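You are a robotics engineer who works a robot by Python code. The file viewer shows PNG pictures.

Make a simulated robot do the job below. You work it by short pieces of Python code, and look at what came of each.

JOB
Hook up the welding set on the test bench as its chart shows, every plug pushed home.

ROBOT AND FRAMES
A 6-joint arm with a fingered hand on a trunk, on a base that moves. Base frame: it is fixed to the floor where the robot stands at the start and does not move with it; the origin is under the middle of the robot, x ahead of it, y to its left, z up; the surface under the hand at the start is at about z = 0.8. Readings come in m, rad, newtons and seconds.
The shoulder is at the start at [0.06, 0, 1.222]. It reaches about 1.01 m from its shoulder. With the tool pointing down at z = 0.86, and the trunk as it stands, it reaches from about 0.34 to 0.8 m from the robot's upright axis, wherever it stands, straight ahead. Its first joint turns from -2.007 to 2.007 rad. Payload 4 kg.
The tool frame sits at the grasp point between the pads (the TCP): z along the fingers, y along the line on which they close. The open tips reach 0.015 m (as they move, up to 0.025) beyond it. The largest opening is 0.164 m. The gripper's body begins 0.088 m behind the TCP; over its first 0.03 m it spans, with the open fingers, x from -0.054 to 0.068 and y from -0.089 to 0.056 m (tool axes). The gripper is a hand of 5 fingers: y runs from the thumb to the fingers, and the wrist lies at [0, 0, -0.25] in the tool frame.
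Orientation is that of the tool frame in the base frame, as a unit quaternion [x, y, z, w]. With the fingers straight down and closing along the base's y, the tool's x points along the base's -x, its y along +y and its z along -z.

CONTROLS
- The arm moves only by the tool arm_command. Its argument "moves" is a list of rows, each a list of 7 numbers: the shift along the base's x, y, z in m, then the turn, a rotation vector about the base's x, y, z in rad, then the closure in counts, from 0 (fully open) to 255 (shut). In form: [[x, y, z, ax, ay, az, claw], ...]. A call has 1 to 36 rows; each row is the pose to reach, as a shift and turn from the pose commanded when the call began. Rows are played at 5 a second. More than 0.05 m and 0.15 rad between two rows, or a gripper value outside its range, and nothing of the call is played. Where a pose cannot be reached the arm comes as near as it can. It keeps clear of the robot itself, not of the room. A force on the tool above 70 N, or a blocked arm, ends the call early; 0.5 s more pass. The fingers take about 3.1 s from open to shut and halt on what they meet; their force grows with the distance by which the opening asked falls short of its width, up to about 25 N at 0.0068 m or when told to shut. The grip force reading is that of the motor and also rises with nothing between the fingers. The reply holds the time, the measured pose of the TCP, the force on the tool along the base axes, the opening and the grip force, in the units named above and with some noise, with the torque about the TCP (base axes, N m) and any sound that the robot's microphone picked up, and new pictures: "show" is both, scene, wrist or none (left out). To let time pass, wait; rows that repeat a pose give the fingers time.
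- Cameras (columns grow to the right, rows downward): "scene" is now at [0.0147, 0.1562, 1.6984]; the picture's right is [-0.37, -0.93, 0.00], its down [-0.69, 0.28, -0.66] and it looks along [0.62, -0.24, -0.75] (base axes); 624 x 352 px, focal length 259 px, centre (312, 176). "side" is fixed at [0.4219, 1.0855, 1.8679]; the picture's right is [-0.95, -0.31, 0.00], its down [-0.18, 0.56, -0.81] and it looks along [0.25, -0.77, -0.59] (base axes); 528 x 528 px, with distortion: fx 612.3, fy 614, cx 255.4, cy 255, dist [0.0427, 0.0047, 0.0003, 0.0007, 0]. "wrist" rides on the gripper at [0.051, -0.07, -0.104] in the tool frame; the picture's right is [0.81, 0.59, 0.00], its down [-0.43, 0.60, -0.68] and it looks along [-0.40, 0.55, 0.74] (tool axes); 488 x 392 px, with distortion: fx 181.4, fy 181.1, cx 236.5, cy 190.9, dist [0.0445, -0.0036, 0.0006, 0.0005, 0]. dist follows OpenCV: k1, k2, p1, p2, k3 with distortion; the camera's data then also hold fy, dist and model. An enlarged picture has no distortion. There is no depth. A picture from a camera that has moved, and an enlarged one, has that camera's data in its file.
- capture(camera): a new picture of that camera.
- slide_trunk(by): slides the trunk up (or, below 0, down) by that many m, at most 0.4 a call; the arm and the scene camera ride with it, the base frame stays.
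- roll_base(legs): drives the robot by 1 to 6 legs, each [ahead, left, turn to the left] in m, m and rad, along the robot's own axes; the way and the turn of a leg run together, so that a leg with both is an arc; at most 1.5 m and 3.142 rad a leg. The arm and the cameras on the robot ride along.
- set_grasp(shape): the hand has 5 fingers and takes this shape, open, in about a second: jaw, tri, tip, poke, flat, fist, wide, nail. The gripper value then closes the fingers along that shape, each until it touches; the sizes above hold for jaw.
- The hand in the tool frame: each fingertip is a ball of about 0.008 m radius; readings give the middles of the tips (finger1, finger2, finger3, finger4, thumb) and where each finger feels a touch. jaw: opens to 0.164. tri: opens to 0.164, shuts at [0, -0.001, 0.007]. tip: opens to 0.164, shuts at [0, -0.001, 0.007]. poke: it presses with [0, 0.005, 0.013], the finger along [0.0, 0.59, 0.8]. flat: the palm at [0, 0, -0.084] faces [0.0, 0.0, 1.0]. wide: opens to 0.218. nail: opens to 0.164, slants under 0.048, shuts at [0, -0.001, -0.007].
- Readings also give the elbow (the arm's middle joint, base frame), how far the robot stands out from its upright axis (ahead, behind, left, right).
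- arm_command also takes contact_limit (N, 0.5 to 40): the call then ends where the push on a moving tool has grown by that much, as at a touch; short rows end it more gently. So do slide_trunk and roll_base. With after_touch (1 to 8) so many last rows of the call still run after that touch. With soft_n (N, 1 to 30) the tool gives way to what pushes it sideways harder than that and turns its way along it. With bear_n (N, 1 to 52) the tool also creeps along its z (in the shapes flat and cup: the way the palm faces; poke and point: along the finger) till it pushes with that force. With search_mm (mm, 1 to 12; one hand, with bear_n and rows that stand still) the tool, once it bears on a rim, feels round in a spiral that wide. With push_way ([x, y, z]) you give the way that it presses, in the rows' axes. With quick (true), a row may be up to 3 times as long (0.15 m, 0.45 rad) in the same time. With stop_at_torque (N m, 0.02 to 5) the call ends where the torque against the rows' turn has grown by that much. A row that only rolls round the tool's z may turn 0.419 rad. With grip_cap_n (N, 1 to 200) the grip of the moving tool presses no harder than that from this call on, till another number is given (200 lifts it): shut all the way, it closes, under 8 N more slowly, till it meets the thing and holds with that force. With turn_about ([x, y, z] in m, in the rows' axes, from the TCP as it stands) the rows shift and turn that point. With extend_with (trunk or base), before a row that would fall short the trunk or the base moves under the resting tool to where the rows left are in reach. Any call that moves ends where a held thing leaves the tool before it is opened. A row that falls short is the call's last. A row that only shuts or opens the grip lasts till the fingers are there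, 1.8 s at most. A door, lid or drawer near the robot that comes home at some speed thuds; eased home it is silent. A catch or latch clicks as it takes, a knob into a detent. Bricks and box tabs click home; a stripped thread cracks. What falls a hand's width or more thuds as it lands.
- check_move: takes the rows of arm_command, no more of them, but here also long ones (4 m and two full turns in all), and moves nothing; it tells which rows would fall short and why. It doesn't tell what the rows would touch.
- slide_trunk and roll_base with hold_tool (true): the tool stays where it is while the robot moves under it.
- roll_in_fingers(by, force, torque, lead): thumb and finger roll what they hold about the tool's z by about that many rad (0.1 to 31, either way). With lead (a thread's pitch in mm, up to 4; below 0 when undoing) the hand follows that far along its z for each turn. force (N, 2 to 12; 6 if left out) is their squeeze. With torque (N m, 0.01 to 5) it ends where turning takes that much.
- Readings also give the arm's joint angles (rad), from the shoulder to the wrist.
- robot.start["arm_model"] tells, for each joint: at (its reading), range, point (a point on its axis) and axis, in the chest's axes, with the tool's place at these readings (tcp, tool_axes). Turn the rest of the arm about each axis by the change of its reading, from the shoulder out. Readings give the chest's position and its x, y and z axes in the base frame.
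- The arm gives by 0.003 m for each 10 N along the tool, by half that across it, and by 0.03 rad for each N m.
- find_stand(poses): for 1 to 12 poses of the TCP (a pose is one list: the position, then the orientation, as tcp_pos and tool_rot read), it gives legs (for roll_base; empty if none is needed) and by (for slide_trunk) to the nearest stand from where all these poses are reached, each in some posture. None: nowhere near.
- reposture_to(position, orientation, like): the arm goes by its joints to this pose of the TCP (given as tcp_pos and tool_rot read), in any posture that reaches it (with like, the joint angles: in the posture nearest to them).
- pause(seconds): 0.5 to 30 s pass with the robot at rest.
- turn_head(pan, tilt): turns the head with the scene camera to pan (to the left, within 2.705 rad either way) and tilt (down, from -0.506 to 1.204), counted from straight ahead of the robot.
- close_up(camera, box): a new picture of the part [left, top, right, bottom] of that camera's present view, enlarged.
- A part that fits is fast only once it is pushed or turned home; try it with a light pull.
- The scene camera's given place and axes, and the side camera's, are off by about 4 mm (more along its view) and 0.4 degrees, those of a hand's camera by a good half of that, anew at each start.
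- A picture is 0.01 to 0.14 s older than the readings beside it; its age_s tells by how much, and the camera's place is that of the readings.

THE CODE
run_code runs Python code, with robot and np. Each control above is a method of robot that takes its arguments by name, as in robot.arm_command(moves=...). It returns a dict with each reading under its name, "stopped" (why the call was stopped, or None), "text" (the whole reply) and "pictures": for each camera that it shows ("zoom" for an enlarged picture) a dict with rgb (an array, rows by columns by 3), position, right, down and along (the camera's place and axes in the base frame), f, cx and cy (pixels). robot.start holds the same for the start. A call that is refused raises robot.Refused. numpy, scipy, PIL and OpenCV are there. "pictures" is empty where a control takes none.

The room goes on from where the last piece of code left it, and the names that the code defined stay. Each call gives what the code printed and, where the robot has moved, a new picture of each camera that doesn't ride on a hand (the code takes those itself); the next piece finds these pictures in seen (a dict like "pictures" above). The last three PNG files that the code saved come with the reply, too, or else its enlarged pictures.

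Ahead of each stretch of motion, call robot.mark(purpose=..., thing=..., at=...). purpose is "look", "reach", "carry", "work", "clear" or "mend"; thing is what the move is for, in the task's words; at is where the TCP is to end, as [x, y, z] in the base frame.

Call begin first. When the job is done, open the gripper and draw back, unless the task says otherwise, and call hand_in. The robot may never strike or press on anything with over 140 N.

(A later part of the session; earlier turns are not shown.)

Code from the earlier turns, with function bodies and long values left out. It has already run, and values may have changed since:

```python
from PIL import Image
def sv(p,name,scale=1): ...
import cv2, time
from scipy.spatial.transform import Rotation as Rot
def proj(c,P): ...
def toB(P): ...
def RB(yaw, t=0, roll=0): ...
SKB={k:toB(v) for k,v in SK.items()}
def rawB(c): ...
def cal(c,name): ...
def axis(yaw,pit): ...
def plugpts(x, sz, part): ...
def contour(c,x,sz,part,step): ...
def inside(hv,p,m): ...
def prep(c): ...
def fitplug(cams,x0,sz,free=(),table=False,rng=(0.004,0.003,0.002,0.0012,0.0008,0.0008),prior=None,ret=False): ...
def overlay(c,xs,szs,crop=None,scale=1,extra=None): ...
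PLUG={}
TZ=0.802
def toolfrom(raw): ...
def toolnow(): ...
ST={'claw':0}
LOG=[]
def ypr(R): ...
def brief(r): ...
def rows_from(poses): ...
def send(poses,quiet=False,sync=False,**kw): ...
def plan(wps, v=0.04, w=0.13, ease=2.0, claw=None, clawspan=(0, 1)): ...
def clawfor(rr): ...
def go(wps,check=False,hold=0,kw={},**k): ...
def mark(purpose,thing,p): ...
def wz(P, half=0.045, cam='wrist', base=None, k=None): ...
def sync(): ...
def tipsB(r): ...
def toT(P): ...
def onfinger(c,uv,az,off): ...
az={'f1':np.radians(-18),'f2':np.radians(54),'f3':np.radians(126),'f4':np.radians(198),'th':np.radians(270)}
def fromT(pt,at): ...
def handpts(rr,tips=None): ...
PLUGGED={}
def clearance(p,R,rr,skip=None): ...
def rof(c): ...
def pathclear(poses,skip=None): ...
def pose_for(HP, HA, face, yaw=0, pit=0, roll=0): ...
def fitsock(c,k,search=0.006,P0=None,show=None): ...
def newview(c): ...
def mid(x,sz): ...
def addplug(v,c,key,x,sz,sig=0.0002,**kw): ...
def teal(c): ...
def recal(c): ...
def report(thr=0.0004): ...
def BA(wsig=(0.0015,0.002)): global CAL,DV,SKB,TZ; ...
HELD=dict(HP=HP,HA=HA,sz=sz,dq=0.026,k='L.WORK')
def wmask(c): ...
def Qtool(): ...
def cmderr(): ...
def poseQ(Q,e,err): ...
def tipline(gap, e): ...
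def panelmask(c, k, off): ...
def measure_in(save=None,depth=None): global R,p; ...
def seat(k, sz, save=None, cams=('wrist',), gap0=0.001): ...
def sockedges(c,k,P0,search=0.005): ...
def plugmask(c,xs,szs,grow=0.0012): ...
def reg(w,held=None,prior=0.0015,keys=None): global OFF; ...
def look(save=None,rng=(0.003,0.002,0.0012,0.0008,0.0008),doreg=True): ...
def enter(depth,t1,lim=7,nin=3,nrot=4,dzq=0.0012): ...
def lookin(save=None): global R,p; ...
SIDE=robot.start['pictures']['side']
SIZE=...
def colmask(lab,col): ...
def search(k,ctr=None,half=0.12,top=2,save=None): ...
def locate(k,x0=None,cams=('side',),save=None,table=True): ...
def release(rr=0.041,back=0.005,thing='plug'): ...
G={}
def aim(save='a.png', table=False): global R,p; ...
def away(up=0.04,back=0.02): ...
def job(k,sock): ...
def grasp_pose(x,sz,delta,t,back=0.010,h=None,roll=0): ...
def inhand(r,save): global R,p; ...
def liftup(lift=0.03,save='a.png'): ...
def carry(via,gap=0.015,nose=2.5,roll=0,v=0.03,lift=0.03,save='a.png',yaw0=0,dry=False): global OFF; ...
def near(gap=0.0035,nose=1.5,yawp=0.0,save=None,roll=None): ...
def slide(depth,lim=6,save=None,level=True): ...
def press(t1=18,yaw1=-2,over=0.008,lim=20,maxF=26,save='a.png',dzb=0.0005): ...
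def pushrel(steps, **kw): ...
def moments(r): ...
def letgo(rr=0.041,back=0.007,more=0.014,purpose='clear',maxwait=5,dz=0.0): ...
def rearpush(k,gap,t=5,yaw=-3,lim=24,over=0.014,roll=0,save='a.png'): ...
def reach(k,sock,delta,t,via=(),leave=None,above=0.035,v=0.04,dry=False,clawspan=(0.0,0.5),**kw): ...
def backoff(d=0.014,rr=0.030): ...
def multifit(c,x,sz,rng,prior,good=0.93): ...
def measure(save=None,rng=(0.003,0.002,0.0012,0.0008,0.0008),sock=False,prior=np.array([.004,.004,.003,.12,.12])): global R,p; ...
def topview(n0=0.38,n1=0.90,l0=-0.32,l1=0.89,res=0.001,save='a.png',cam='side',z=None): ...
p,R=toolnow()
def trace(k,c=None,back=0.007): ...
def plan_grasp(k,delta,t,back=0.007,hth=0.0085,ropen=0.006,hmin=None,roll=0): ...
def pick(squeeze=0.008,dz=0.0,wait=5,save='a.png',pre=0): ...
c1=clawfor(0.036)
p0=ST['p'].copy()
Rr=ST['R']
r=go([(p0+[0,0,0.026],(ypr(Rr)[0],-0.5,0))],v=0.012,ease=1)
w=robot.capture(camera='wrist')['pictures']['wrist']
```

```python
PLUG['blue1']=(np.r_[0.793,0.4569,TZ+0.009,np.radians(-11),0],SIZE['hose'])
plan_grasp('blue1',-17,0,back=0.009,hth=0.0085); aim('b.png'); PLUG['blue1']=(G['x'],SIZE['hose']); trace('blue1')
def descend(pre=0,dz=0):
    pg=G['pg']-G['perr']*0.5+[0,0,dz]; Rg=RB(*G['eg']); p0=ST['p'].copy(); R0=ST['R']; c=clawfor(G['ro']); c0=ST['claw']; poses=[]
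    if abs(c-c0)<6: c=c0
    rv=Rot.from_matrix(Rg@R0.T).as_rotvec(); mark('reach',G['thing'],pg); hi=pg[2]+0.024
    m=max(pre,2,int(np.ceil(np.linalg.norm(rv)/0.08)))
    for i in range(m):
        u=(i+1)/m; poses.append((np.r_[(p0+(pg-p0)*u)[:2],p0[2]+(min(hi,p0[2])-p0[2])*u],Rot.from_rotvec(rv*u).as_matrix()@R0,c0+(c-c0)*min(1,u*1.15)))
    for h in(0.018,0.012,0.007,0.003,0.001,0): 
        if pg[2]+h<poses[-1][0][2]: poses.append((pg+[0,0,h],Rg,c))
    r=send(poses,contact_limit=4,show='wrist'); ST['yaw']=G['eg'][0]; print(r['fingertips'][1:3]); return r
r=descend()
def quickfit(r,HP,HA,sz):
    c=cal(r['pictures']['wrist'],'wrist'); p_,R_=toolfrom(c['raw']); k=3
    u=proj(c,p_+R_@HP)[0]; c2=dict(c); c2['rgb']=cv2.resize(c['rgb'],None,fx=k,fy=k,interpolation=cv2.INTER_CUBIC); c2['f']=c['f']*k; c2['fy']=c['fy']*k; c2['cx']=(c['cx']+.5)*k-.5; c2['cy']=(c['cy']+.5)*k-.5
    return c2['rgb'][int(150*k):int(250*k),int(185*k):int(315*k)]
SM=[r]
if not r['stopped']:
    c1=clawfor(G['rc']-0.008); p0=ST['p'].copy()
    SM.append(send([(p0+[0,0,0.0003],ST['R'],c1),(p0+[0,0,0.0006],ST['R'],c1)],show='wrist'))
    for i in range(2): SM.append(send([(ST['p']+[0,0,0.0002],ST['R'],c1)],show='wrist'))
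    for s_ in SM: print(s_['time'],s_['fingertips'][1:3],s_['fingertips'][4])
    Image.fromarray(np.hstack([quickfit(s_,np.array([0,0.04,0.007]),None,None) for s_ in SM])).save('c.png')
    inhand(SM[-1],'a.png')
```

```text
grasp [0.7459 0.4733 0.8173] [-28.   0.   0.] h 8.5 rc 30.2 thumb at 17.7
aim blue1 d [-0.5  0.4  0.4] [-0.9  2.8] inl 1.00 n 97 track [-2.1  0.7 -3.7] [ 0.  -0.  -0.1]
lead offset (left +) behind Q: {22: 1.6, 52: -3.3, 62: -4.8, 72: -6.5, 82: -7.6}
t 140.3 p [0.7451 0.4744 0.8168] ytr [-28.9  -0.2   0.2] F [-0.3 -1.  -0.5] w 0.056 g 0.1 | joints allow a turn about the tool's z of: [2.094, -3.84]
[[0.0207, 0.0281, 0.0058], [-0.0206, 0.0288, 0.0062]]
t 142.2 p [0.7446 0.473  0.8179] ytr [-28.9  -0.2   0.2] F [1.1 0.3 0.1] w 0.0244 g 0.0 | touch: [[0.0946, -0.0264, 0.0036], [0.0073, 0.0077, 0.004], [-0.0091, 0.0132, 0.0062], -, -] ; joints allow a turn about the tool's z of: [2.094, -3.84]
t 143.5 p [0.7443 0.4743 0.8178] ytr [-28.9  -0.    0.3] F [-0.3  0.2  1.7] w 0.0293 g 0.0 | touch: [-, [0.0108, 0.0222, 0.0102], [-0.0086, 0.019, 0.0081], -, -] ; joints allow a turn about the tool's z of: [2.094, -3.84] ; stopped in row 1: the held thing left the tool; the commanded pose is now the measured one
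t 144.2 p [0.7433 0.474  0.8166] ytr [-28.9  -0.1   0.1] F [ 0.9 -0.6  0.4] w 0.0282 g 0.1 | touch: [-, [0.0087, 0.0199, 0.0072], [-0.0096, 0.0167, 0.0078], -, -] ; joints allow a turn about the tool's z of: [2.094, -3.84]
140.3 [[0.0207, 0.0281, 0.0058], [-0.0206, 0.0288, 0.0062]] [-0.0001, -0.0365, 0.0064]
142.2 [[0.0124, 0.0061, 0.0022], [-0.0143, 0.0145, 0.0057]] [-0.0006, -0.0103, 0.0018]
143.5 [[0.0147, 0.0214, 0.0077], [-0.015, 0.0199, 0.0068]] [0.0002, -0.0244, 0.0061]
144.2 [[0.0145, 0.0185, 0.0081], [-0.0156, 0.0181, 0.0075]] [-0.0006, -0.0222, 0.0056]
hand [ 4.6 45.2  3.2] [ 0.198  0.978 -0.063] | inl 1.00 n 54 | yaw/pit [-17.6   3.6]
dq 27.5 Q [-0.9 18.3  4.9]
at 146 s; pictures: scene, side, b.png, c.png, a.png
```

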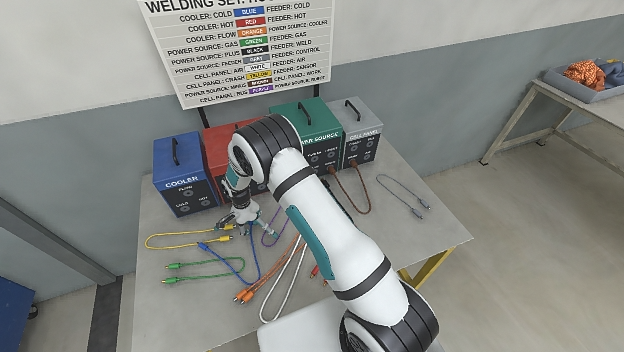

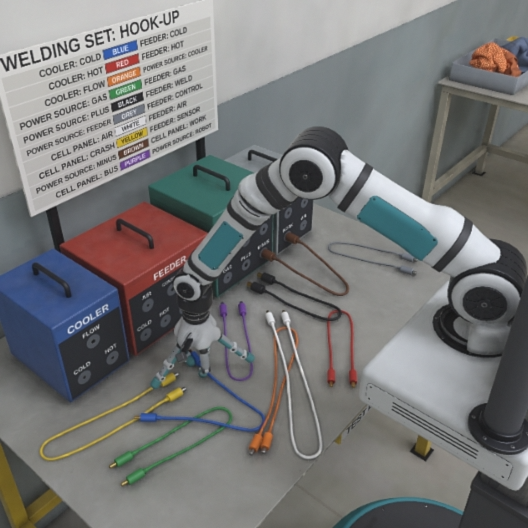

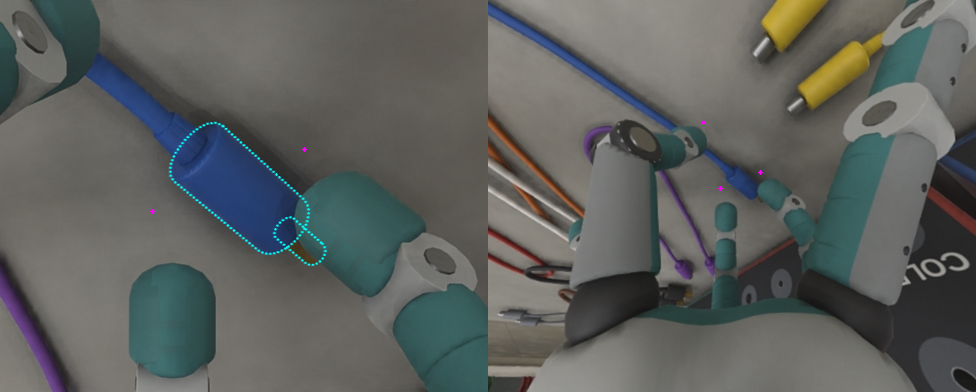

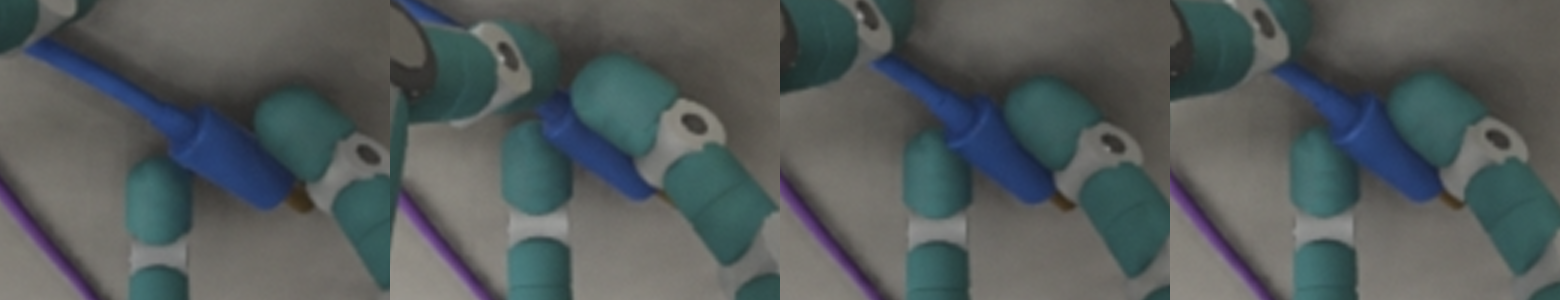

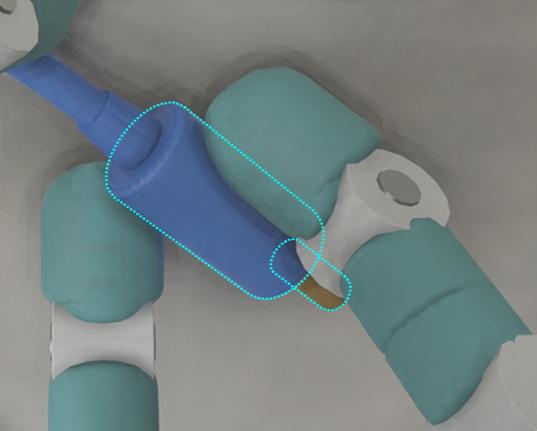

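```python
r=carry([([0.775,0.50,0.858],(-17,4,0))],nose=9,gap=0.012,lift=0.028,v=0.02)
```

```text
8 end [0.8136 0.5156 0.8536] [-11.6   5.5   0. ] {'table': (np.float64(33.4), 4), 'unit': (np.float64(14.0), 4), 'plugs': (np.float64(333.6), 4)}
t 148.3 p [0.8127 0.5142 0.8555] ytr [-11.9   5.3   0.2] F [-0.7  0.2 -1.2] w 0.0293 g 0.1 | touch: [-, [0.0086, 0.0184, 0.006], [-0.0093, 0.0174, 0.0063], -, -] ; joints allow a turn about the tool's z of: [2.269, -3.665]
[[0.0142, 0.0173, 0.0076], [-0.0139, 0.0178, 0.0064]]
hand [ 3.9 45.6  2.9] [ 0.178  0.981 -0.076] | inl 1.00 n 53 | yaw/pit [-1.   9.6]
OFF [-0.4 -1.  -0. ] sd [0.1 0.1 0.1] {'F.COLD': (27, 0.09), 'F.HOT': (33, 0.05), 'F.GAS': (112, 0.08)}
   -> tip-S [-11.8  -2.4   1. ]
dq 28.6
at 149 s; pictures: scene, side, a.png
```

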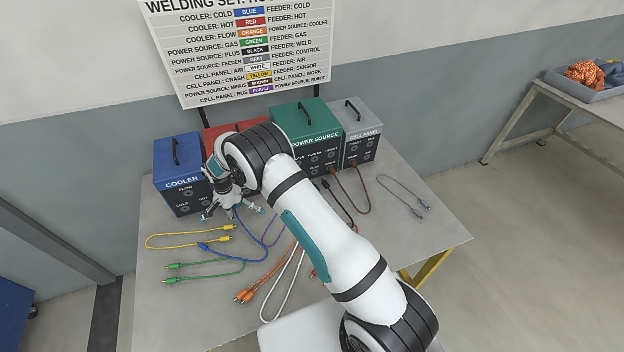

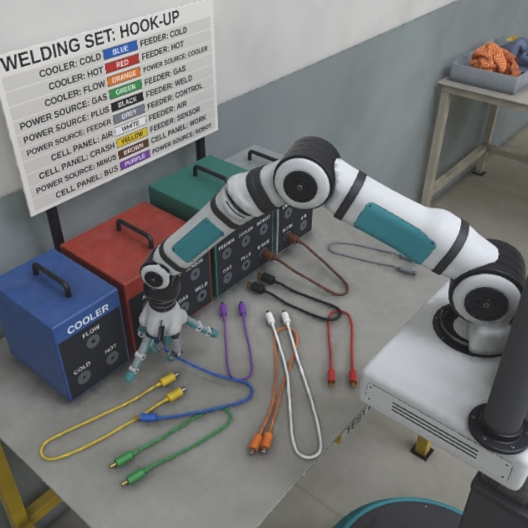

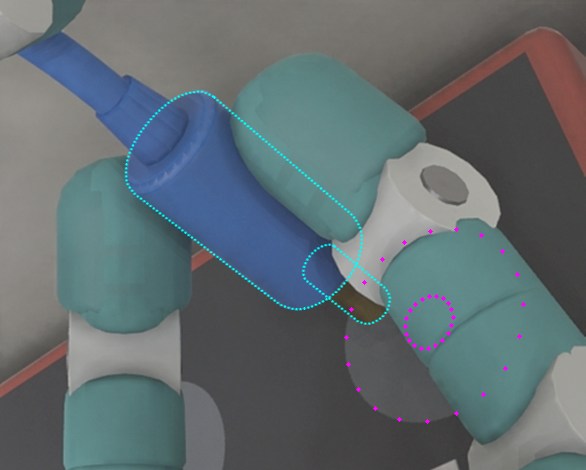

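```python
tip=near(nose=8.5,yawp=1.5,gap=0.003)
if np.hypot(*tip[1:])<0.0025: g=slide(0.0055,level=False,lim=5,save='a.png'); moments(LOG[-1])
```

```text
t 150.2 p [0.8213 0.5162 0.8559] ytr [-8.9  4.3  0.1] F [-1.2  0.1 -0.5] w 0.029 g 0.0 | touch: [-, [0.0083, 0.0194, 0.0073], [-0.0089, 0.0171, 0.0071], -, -] ; joints allow a turn about the tool's z of: [2.443, -3.491]
hand [ 4.1 45.7  3.2] [ 0.179  0.981 -0.071] | inl 1.00 n 51 | yaw/pit [1.4 8.4]
OFF [-0.3  0.1 -0.7] sd [0.1 0.2 0.1] {'F.COLD': (48, 0.08), 'F.GAS': (109, 0.09)}
   -> tip-S [-3.9  0.6  0. ]
knuckle room 6.6
t 151.7 p [0.8295 0.5138 0.855 ] ytr [-8.9  4.3  0.1] F [-1.5 -0.3 -1.4] w 0.0283 g 0.1 | touch: [-, [0.0087, 0.0186, 0.006], [-0.0088, 0.017, 0.0073], -, -] ; joints allow a turn about the tool's z of: [2.443, -3.491]
[[0.0142, 0.0173, 0.0076], [-0.0139, 0.0178, 0.0064]]
OFF [ 0.2 -0.1 -0.4] sd [0.1 0.2 0.1] {'F.COLD': (32, 0.09), 'F.HOT': (33, 0.06), 'F.GAS': (113, 0.09)}
hand [ 3.4 45.5  3.3] [ 0.173  0.982 -0.081] | inl 0.98 n 48 | face gap 9.5, axis at panel [-1.1 -1.5] yaw/pit [1.  8.9]
   moment at socket [-0.   -0.03  0.04]
at 152 s; pictures: scene, side, a.png
```

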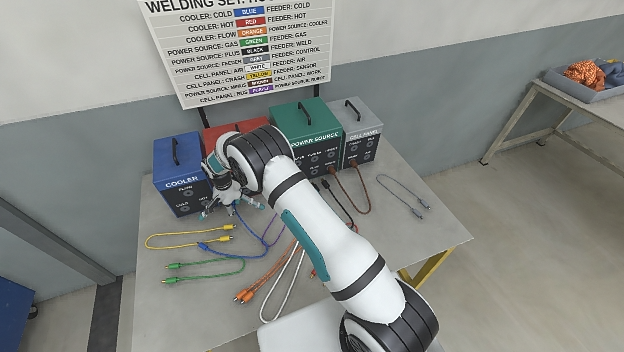

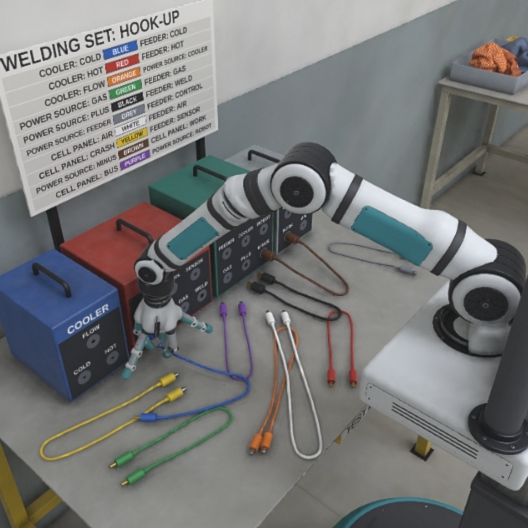

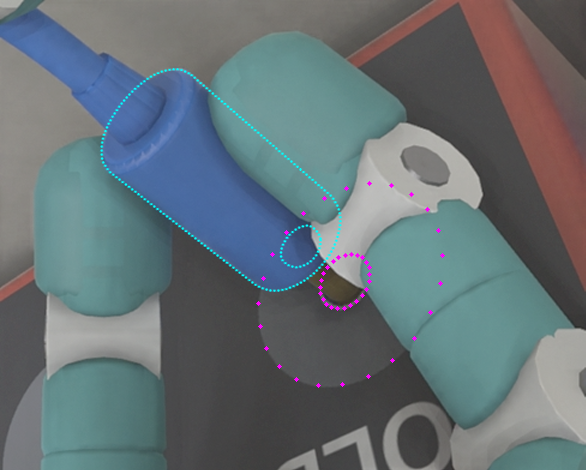

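```python
def pivot(t1=22,adv=0.005,lim=14,save='a.png',over=0.0007):
    x=HELD['x']; S=SKB[HELD['k']]; a=axis(*x[3:]); gap=S[0]-x[0]; Lq=gap+HELD['dq']+0.002; dl,dz=a[1]*Lq,a[2]*Lq; Qt=Qtool(); HELD['Qt']=Qt
    t0=ypr(ST['R'])[1]; T=t1+1.5-t0; n=max(4,int(np.ceil(T/3.3))); st=[]
    for u in np.arange(1,n+1)/n:
        v=min(1,u*n/3); st.append((adv*u,dl*v,(dz+over)*v,T*u**1.25))
    st+=[(adv+0.0005,dl,dz+over*0.3,T-1.5)]*2
    r=pushrel(st,contact_limit=lim); print(r['fingertips'][1:3]); moments(r)
    HELD['HA']=ST['R'].T@np.array([1.,0,0.02]); HELD['HA']/=np.linalg.norm(HELD['HA']); HELD['HP']=Qt+HELD['HA']*HELD['dq']-[0,0.002,0]
    return lookin(save)
g=pivot()
```

```text
t 153.8 p [0.8347 0.5152 0.8552] ytr [-9.1 22.  -0.1] F [-4.8 -0.7 -2.4] w 0.0288 g 0.0 | touch: [-, [0.0089, 0.0183, 0.0057], [-0.0096, 0.0167, 0.0061], -, -] ; joints allow a turn about the tool's z of: [1.92, -4.014]
[[0.0129, 0.0168, 0.0062], [-0.0141, 0.0177, 0.0064]]
   moment at socket [ 0.01 -0.01  0.07]
OFF [1.2 0.8 0.4] sd [0.1 0.1 0. ] {'F.AIR': (72, 0.09), 'F.COLD': (22, 0.05), 'F.HOT': (104, 0.07), 'F.GAS': (86, 0.09)}
hand [ 3.2 41.  13.6] [0.147 0.919 0.365] | inl 1.00 n 39 | face gap 6.2, axis at panel [0.7 0.6] yaw/pit [-0.7  0.4]
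at 154 s; pictures: scene, side, a.png
```

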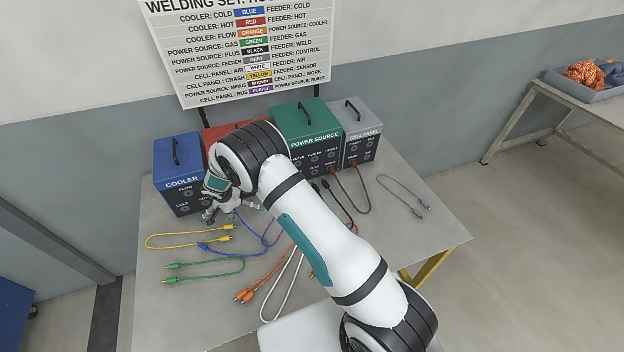

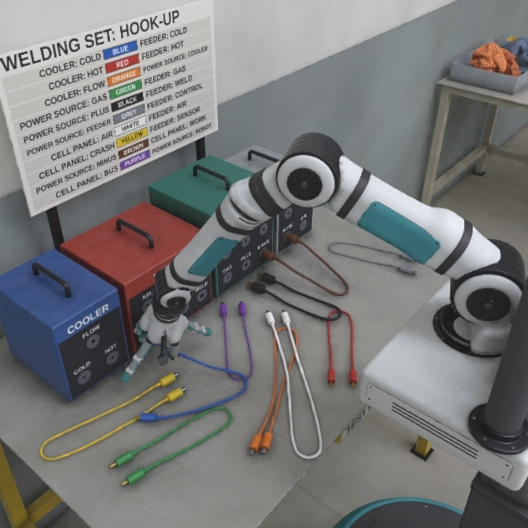

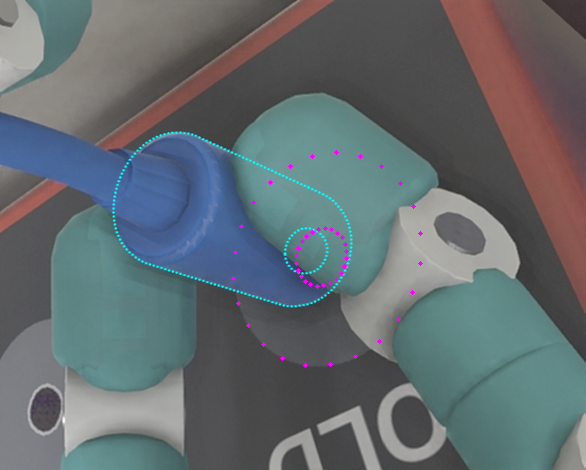

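```python
def home(first=None,lim=20,maxF=23,save='a.png',tries=4):
    x=HELD['x']; S=SKB[HELD['k']]; a=axis(*x[3:]); gap=S[0]-x[0]; Lq=gap+HELD['dq']; dl,dz=a[1]*Lq*0.6,a[2]*Lq*0.6; Qt=Qtool(); HELD['Qt']=Qt
    F=max(0,-toB(LOG[-1]['wrist_force'])[0]); tot=gap+0.007-F*0.0006 if first is None else first; n=int(np.ceil(tot/0.0028))
    st=[(tot*i/n,dl*min(1,i/2),dz*min(1,i/2),0) for i in range(1,n+1)]
    r=pushrel(st+[st[-1]],contact_limit=lim); print(r['fingertips'][1:3]); moments(r)
    for i in range(tries):
        if 'snap' in r['text'] or r['stopped'] or -toB(r['wrist_force'])[0]>maxF: break
        r=pushrel([(0.0015,0,0,0.3),(0.003,0,0,0.6),(0.003,0,0,0.6)],contact_limit=12); print(r['fingertips'][1:3]); M=moments(r)
        if M[1]<-0.15: print('knuckle?'); break
    HELD['snap']='snap' in r['text']; HELD['HP']=HELD['HP']-HELD['HA']*0.003; HELD['Qt']=Qt-[0,0.002,0]; HELD['F']=-toB(r['wrist_force'])[0]
    return lookin(save)
g=home()
```

```text
t 155.3 p [0.8415 0.5153 0.8553] ytr [-9.1 21.8  0.2] F [-9.5  0.7 -1.8] w 0.0292 g 0.1 | touch: [-, [0.0089, 0.0166, 0.0062], [-0.009, 0.0156, 0.006], -, -] ; joints allow a turn about the tool's z of: [1.92, -4.014] ; heard: snap
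[[0.0134, 0.0154, 0.006], [-0.014, 0.0156, 0.0057]]
   moment at socket [ 0.   -0.    0.01]
OFF [ 0.4 -0.1  0.1] sd [0.1 0.1 0.1] {'C.HOT': (18, 2.15), 'F.AIR': (56, 0.16), 'F.COLD': (25, 0.12), 'F.HOT': (124, 0.07), 'F.GAS': (79, 0.13)}
hand [ 2.6 39.7 13.1] [0.132 0.924 0.36 ] | inl 1.00 n 39 | face gap 0.7, axis at panel [1.  0.5] yaw/pit [-1.4  0.5]
at 155 s; pictures: scene, side, a.png
```

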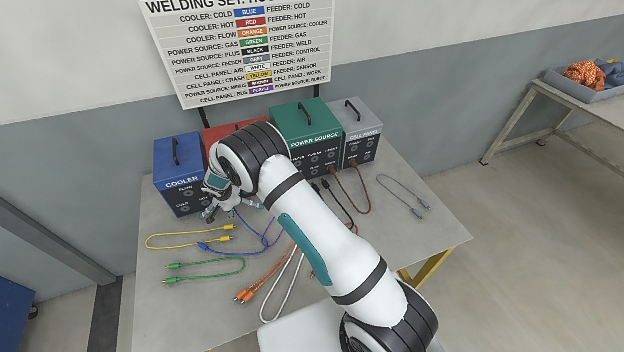

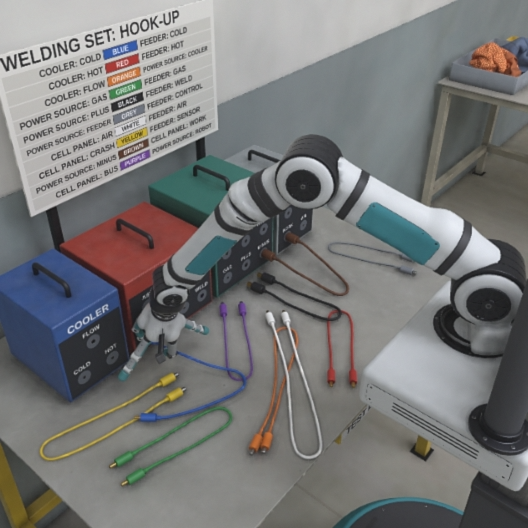

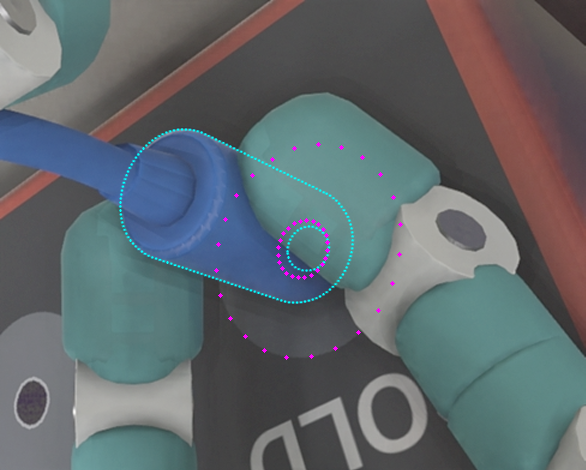

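```python
r=letgo(rr=0.035,back=0.004,more=0.011); PLUGGED['F.COLD']=0.009
w=robot.capture(camera='wrist')['pictures']['wrist']; reg(w); x=seat('F.COLD',SIZE['hose'],'b.png')
topview(0.52,0.86,0.36,0.86,res=0.0006)
o=search('blue2',ctr=[0.72,0.63],half=0.08)
```

```text
t 157.6 p [0.8311 0.5167 0.8563] ytr [-8.8 22.   0.2] F [-0.7  2.4 -0.1] w 0.052 g 0.0 | mean force: [-1.54, 2.64, -3.05] ; touch: [-, [0.0102, 0.0352, 0.0153], [-0.008, 0.0302, 0.0077], -, -] ; joints allow a turn about the tool's z of: [1.745, -4.189]
[[0.0152, 0.0334, 0.0075], [-0.0135, 0.0322, 0.0064]]
158.3 [[0.0151, 0.0318, 0.0063], [-0.0148, 0.026, 0.005]] [ 0.1  2.2 -0.4] True False
158.9 [[0.0156, 0.0287, 0.0057], [-0.0198, 0.0279, 0.0072]] [-0.5  0.4  0.1] False False
OFF [ 0.4 -0.   1.1] sd [0.1 0.1 0. ] {'F.AIR': (81, 0.08), 'F.COLD': (23, 0.04), 'F.HOT': (84, 0.1), 'F.GAS': (125, 0.11)}
F.COLD face-S [-0.9  0.5  0.4] [1.  1.2] inl 0.98 n 61
blue2 [(1.18, [0.7374, 0.6612, 40]), (0.75, [0.6878, 0.6283, -150])]
at 159 s; pictures: scene, side, b.png, a.png
```

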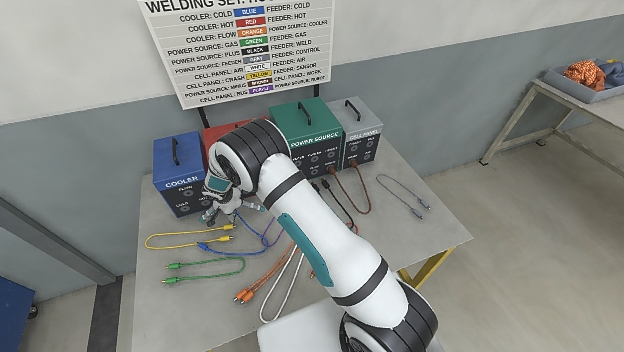

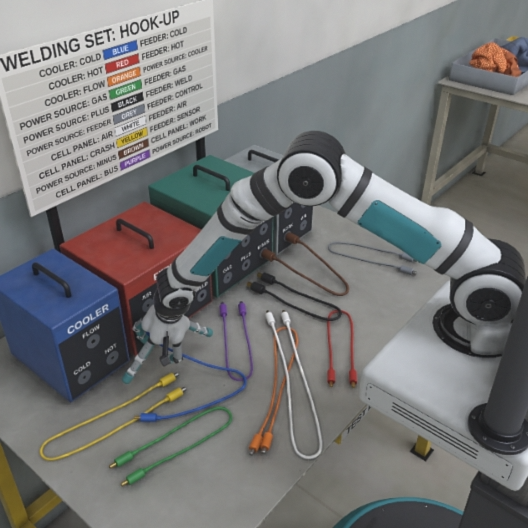

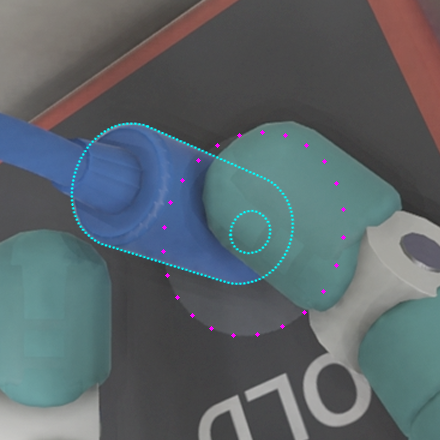

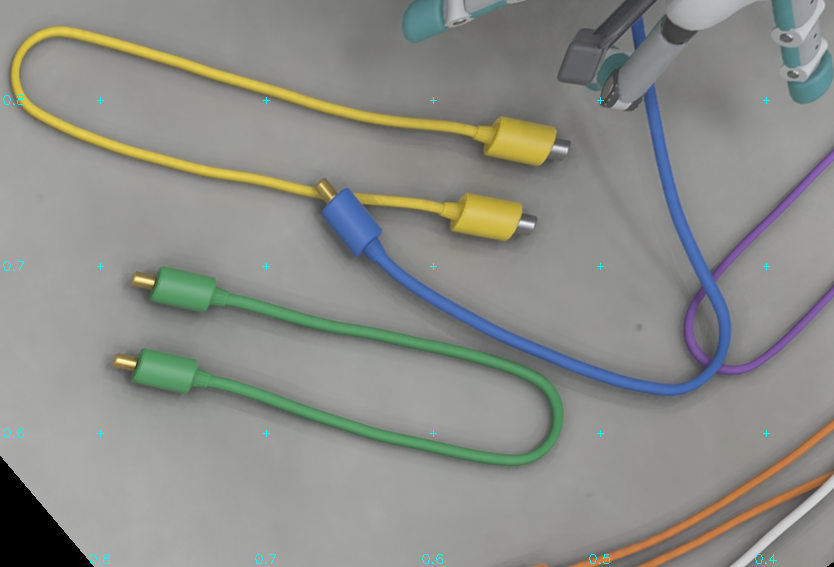

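```python
x=locate('blue2',o[0][1]); x0=x.copy(); x0[2]+=0.003; x0[4]=0.1
c=wz(mid(x0,SIZE['hose']),0.045,'side',base=SIDE); x1,_,inf=fitplug([c],x0,SIZE['hose'],prior=np.array([.004,.004,.0007,.1,.05]),rng=(0.003,0.002,0.001,0.001)); print(x1,inf['inl']); PLUG['blue2']=(x1,SIZE['hose'])
trace('blue2')
r=reach('blue2','C.COLD',-12,0,via=[],back=0.009,ropen=0.0045)
```

```text
blue2 [0.7378 0.6612 0.8115] [39.3 -0.1] moved [0.4 0. ] inl 0.77 n 135
[ 0.7364  0.6622  0.8135  0.6787 -0.011 ] 0.7238805970149254
lead offset (left +) behind Q: {22: -3.1, 32: -6.0, 42: -9.7, 52: -13.9, 62: -18.6, 72: -23.7, 82: -28.1}
grasp [0.6948 0.6351 0.8173] [26.9  0.   0. ] h 8.5 rc 29.5 thumb at 12.0
10 {'table': (np.float64(34.3), 6), 'unit': (np.float64(69.2), 0), 'plugs': (np.float64(47.9), 0)} at grasp {'table': np.float64(-0.7), 'unit': np.float64(117.7), 'plugs': np.float64(110.5)}
t 161.3 p [0.694  0.6342 0.852 ] ytr [26.9 -0.1  0.2] F [-0.6 -0.9  0.6] w 0.053 g 0.0 | joints allow a turn about the tool's z of: [2.793, -3.142]
[[0.0206, 0.0278, 0.0069], [-0.0216, 0.0283, 0.0061]]
aim blue2 d [ 3.9 -0.3 -3. ] [-0.4 -0.6] inl 0.99 n 90 track [1.5 0.6 0.4] [ 0.  -0.3  0.2]
at 161 s; pictures: scene, side, a.png
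```

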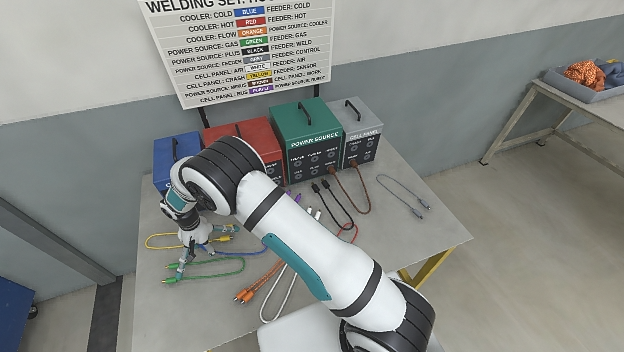

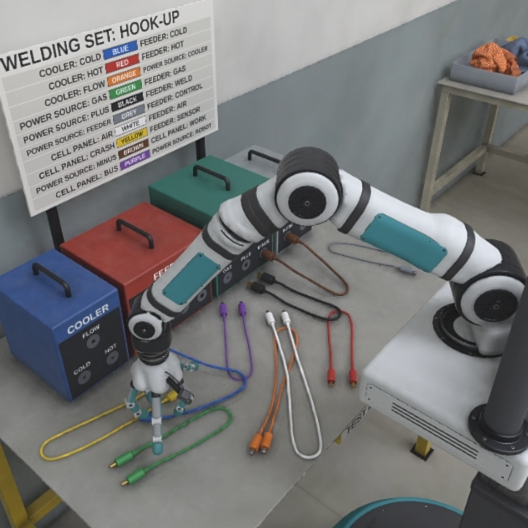

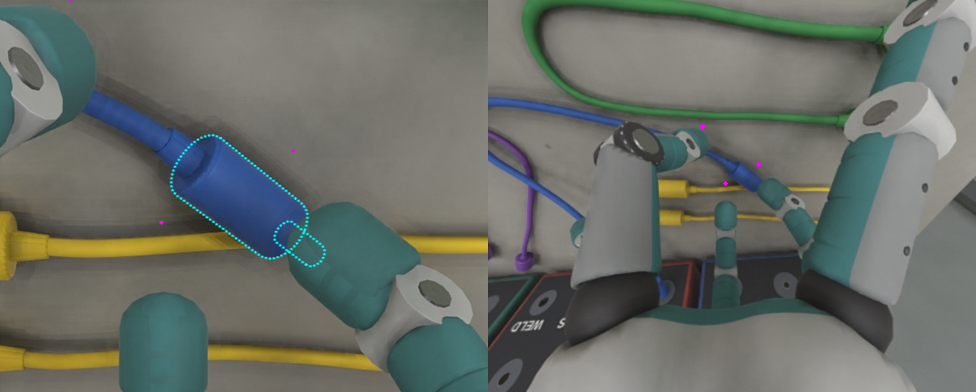

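```python
r=descend(); SM=[r]
if not r['stopped'] or ST['p'][2]-G['pg'][2]<0.003:
    c1=clawfor(G['rc']-0.008); p0=ST['p'].copy()
    SM.append(send([(p0+[0,0,0.0003],ST['R'],c1),(p0+[0,0,0.0006],ST['R'],c1)],show='wrist',grip_cap_n=5))
    for i in range(2): SM.append(send([(ST['p']+[0,0,0.0002],ST['R'],c1)],show='wrist'))
    for s_ in SM: print(s_['time'],s_['fingertips'][1:3],s_['fingertips'][4])
    Image.fromarray(np.hstack([quickfit(s_,np.array([0,0.04,0.007]),None,None) for s_ in SM])).save('c.png')
    inhand(SM[-1],'a.png')
```

```text
t 163.5 p [0.6975 0.6352 0.8171] ytr [26.7 -0.2  0.3] F [0.3 0.1 0.1] w 0.053 g 0.1 | joints allow a turn about the tool's z of: [2.793, -3.142]
[[0.0206, 0.0278, 0.0069], [-0.02, 0.0277, 0.0075]]
t 165.0 p [0.697  0.6355 0.8168] ytr [26.7 -0.2  0.3] F [1.  0.4 0.3] w 0.0305 g 5.1 | touch: [-, [0.0071, 0.0179, 0.006], [-0.0087, 0.0174, 0.0069], -, -] ; joints allow a turn about the tool's z of: [2.793, -3.142]
t 165.6 p [0.6966 0.6347 0.8188] ytr [26.7 -0.1  0.2] F [ 0.2 -0.  -0.9] w 0.03 g 4.9 | touch: [-, [0.0081, 0.019, 0.0058], [-0.0094, 0.0175, 0.0067], -, -] ; joints allow a turn about the tool's z of: [2.793, -3.142]
t 166.0 p [0.6963 0.6349 0.8186] ytr [26.7 -0.2  0.3] F [-0.5  0.2 -0.2] w 0.03 g 5.6 | touch: [-, [0.0084, 0.0191, 0.0062], [-0.0088, 0.0167, 0.0072], -, -] ; joints allow a turn about the tool's z of: [2.793, -3.142]
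163.5 [[0.0206, 0.0278, 0.0069], [-0.02, 0.0277, 0.0075]] [-0.0004, -0.0344, 0.0071]
165.0 [[0.0141, 0.0157, 0.0051], [-0.0144, 0.017, 0.0058]] [-0.0003, -0.0186, 0.0037]
165.6 [[0.0141, 0.0157, 0.0051], [-0.0137, 0.0165, 0.0048]] [0.0, -0.0177, 0.0042]
166.0 [[0.0141, 0.0157, 0.0051], [-0.0137, 0.0165, 0.0048]] [0.0, -0.0177, 0.0042]
hand [13.3 40.6  1.3] [0.402 0.913 0.074] | inl 0.88 n 42 | yaw/pit [50.5 -4.3]
dq 26.9 Q [ 2.5 16.1 -0.7]
at 166 s; pictures: scene, side, c.png, a.png
```

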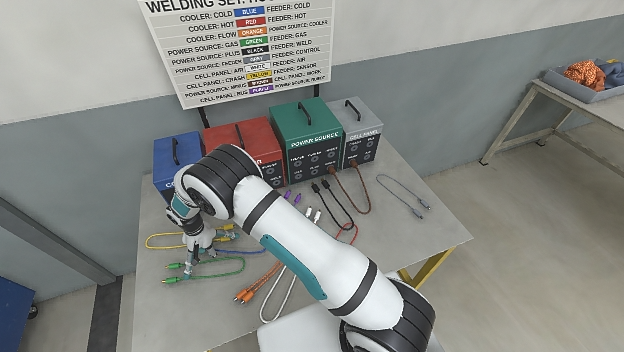

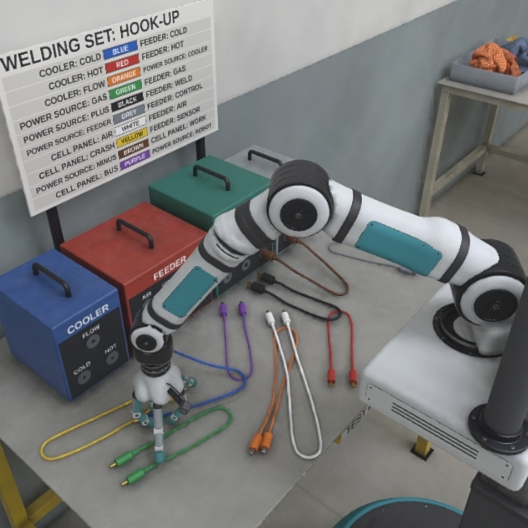

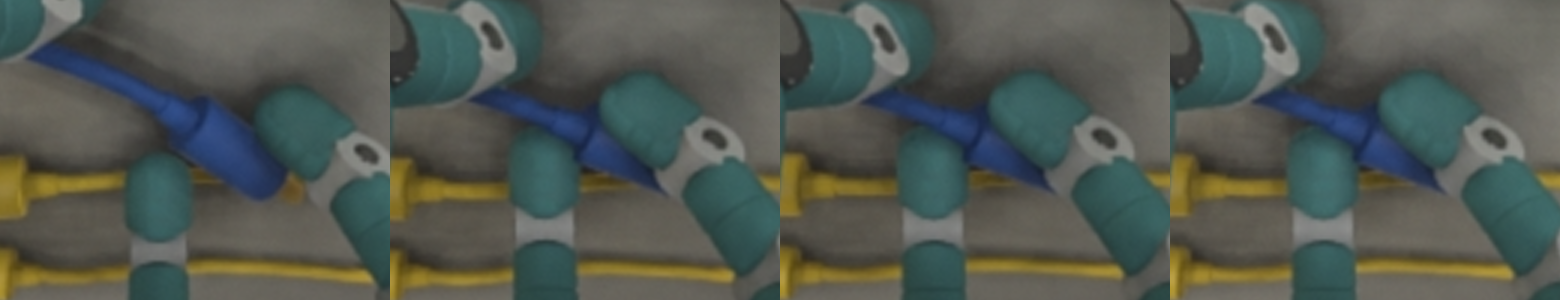

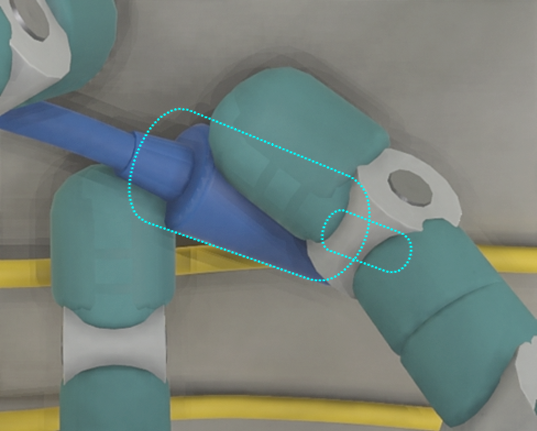

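```python
HELD['HP']=np.array([0.010,0.048,0.006]); HELD['HA']=np.array([0.32,0.947,0.0]); measure('a.png'); print(HELD['x'],np.degrees(HELD['x'][3:]),G['x'])
Sd=wz(p+[0.01,0.005,0.0],0.04,'side',base=SIDE); Image.fromarray(overlay(Sd,[HELD['x']],[SIZE['hose']],scale=1.2)).save('b.png')
```

```text
hand [11.8 49.3  7.1] [0.391 0.916 0.085] | inl 0.96 n 46 | yaw/pit [49.9 -4.9]
[ 0.7349  0.6679  0.8126  0.8705 -0.086 ] [49.8763 -4.93  ] [ 0.7402  0.662   0.8106  0.672  -0.0213]
at 166 s; pictures: a.png, b.png
```

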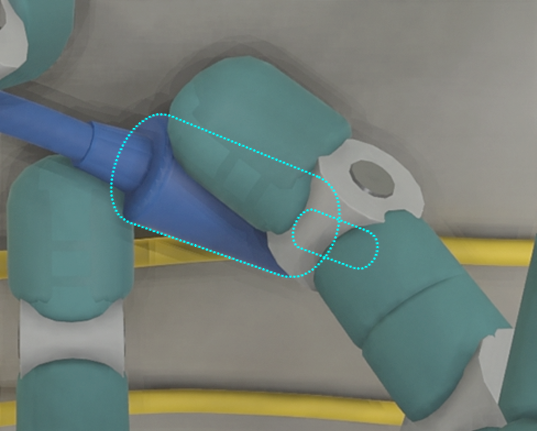

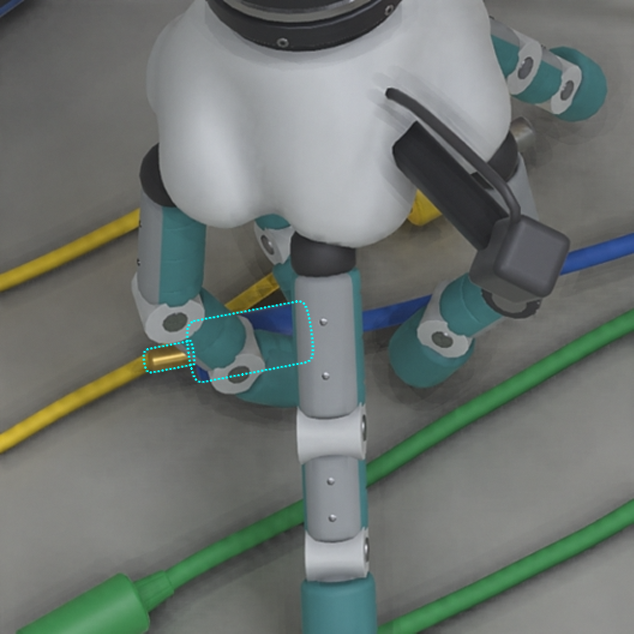

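```python
RT=0.0063
def grasp_pose(x,sz,delta,t,back=0.010,h=None,roll=0):
    a=axis(x[3],0); Q=x[:3]-a*(sz[1]-back)
    if h is not None: Q[2]=TZ+h
    e=(np.degrees(x[3])+delta,t,roll); R=RB(*e); rc=(sz[0]+RT)/np.cos(np.radians(delta))/0.5878
    return Q-R@np.array([0,0.809*rc,0.0063]),e,rc
def plan_grasp(k,delta,t,back=0.010,hth=0.0085,ropen=0.009,hmin=None,roll=0):
    x,sz=PLUG[k]; rc=(sz[0]+RT)/np.cos(np.radians(delta))/0.5878; ro=rc+ropen
    h=max(0.0075 if hmin is None else hmin,hth+(ro+0.809*rc)*np.sin(np.radians(t)))
    pg,eg,_=grasp_pose(x,sz,delta,t,back=back,h=h,roll=roll)
    G.update(k=k,delta=delta,t=t,back=back,h=h,rc=rc,ro=ro,pg=pg,eg=eg,roll=roll); print('grasp',pg,np.round(eg,1),'h %.1f rc %.1f'%(h*1000,rc*1000),'thumb at',round(-(ro+0.809*rc)*np.sin(np.radians(delta))*1000,1))
    return pg,eg
mark('mend',G['thing'],ST['p']+[0.004,0.003,0])
c1=clawfor(0.034); p0=ST['p'].copy()
r=send([(p0+[0,0,0.0003],ST['R'],c1)]*3); print(r['fingertips'][1:3])
PLUG['blue2']=(np.r_[0.737,0.665,0.811,np.radians(44),0],SIZE['hose']); plan_grasp('blue2',-12,0,ropen=0.0075); aim('a.png'); print(G['x'],G['pg'],G['eg'],ST['p'])
```

```text
t 167.6 p [0.6961 0.6349 0.8186] ytr [26.7 -0.2  0.3] F [ 0.2  0.4 -0.6] w 0.0523 g 0.0 | mean force: [-0.13, -0.07, 0.04] ; joints allow a turn about the tool's z of: [2.793, -3.142]
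[[0.0203, 0.0283, 0.0071], [-0.0198, 0.0264, 0.0072]]
grasp [0.7008 0.6362 0.8173] [32.  0.  0.] h 8.5 rc 26.6 thumb at 11.5
aim blue2 d [-0.6 -3.8 -2.9] [3.2 3.7] inl 0.39 n 51 track [-2.2  0.4  0.8] [ 0.2 -0.2  0.3]
[0.7364 0.6612 0.8081 0.8239 0.0647] [0.7019 0.6305 0.8126] (np.float64(35.20450908114847), 0, 0) [0.6978 0.6348 0.8179]
at 168 s; pictures: scene, side, a.png
```

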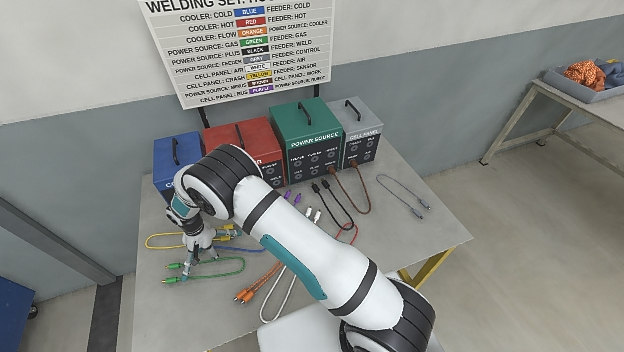

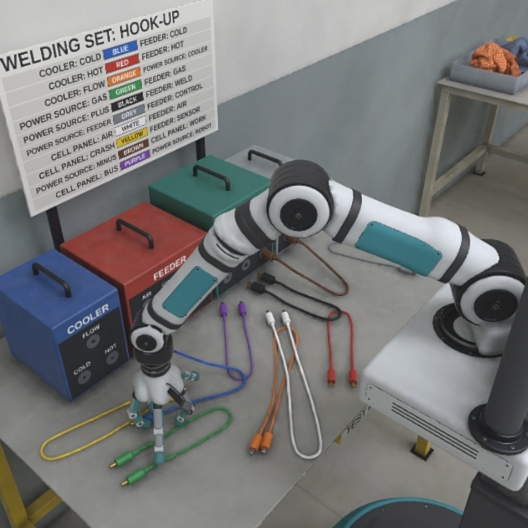

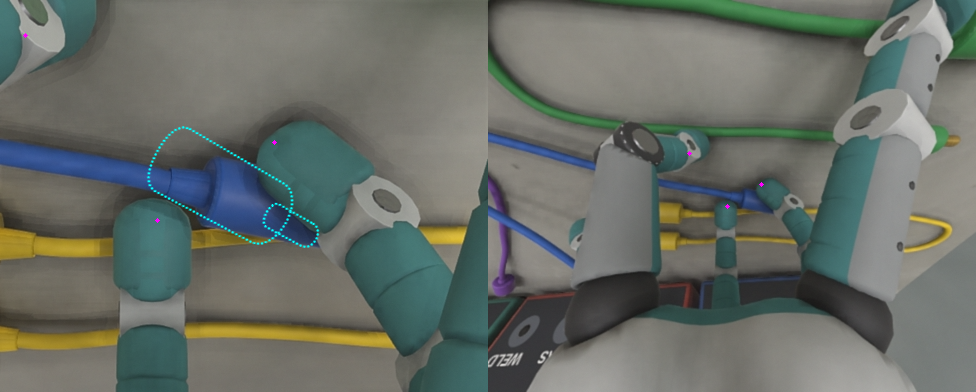

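```python
def aim(save='a.png',table=False):
    global p,R
    k=G['k']; x,sz=PLUG[k]; w=robot.capture(camera='wrist')['pictures']['wrist']; p,R=toolfrom(rawB(w))
    c=wz(mid(x,sz)+axis(*x[3:])*0.002,0.05,base=w); c['mask']=wmask(c)
    x1,inf=multifit(c,x,sz,(0.004,0.003,0.002,0.0012,0.0008,0.0008),np.array([.004,.004,.002,.12,.08]))
    print('aim',k,'d',np.round((x1-x)[:3]*1000,1),np.round(np.degrees(x1-x)[3:],1),'inl %.2f n %d'%(inf['inl'],inf['n']),'track',np.round((p-ST['p'])*1000,1),np.round(ypr(R)-ypr(ST['R']),1))
    G['x']=x1; G['inl']=inf['inl']; G['perr']=p-ST['p']
    tz=np.clip(x1[2]-np.sin(x1[4])*0.033-sz[0],TZ-0.0015,TZ+0.0003)
    pg,eg,_=grasp_pose(x1,sz,G['delta'],G['t'],back=G['back'],h=tz+G['h']-TZ,roll=G['roll']); eg=(eg[0]+360*np.round((G['eg'][0]-eg[0])/360),eg[1],eg[2])
    G['pg'],G['eg']=pg,eg; Rg=RB(*eg); ex=[pg+Rg@np.array([G['ro']*np.cos(a),G['ro']*np.sin(a),0.007]) for a in(az['f2'],az['f3'],az['th'])]
    if save:
        wr=cal(w,'wrist'); a=overlay(c,[x1],[sz],scale=1.0,extra=np.array(ex)); b=overlay(wr,[],[],scale=1,extra=np.array(ex))
        Image.fromarray(np.hstack([a,b])).save(save)
p0=ST['p'].copy(); e=ypr(ST['R']); ST['yaw']=e[0]
r=go([(p0+[0,0,0.018],tuple(e)),(p0+[0.006,0.004,0.034],(42,0,0))],v=0.012,w=0.1,ease=1)
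o=search('blue2',ctr=[0.73,0.66],half=0.06); x=locate('blue2',o[0][1],save='b.png')
plan_grasp('blue2',-12,0,ropen=0.0075); aim('a.png')
```

```text
t 169.2 p [0.7023 0.638  0.8524] ytr [41.9 -0.2  0.1] F [-0.4  1.  -0.1] w 0.0523 g 0.0 | joints allow a turn about the tool's z of: [3.142, -2.793]
blue2 [(0.63, [0.732, 0.6764, 70]), (0.6, [0.717, 0.6218, -100])]
blue2 [0.7311 0.6756 0.8115] [74. -0.] moved [-0.9 -0.8] inl 0.43 n 79
grasp [0.7141 0.6326 0.8173] [62.  0.  0.] h 8.5 rc 26.6 thumb at 11.5
aim blue2 d [ 4.3  0.3 -1.5] [-9.4 -1.9] inl 0.96 n 91 track [-2.6 -0.2  0.8] [-0.1 -0.3  0.1]
at 169 s; pictures: scene, side, b.png, a.png
```

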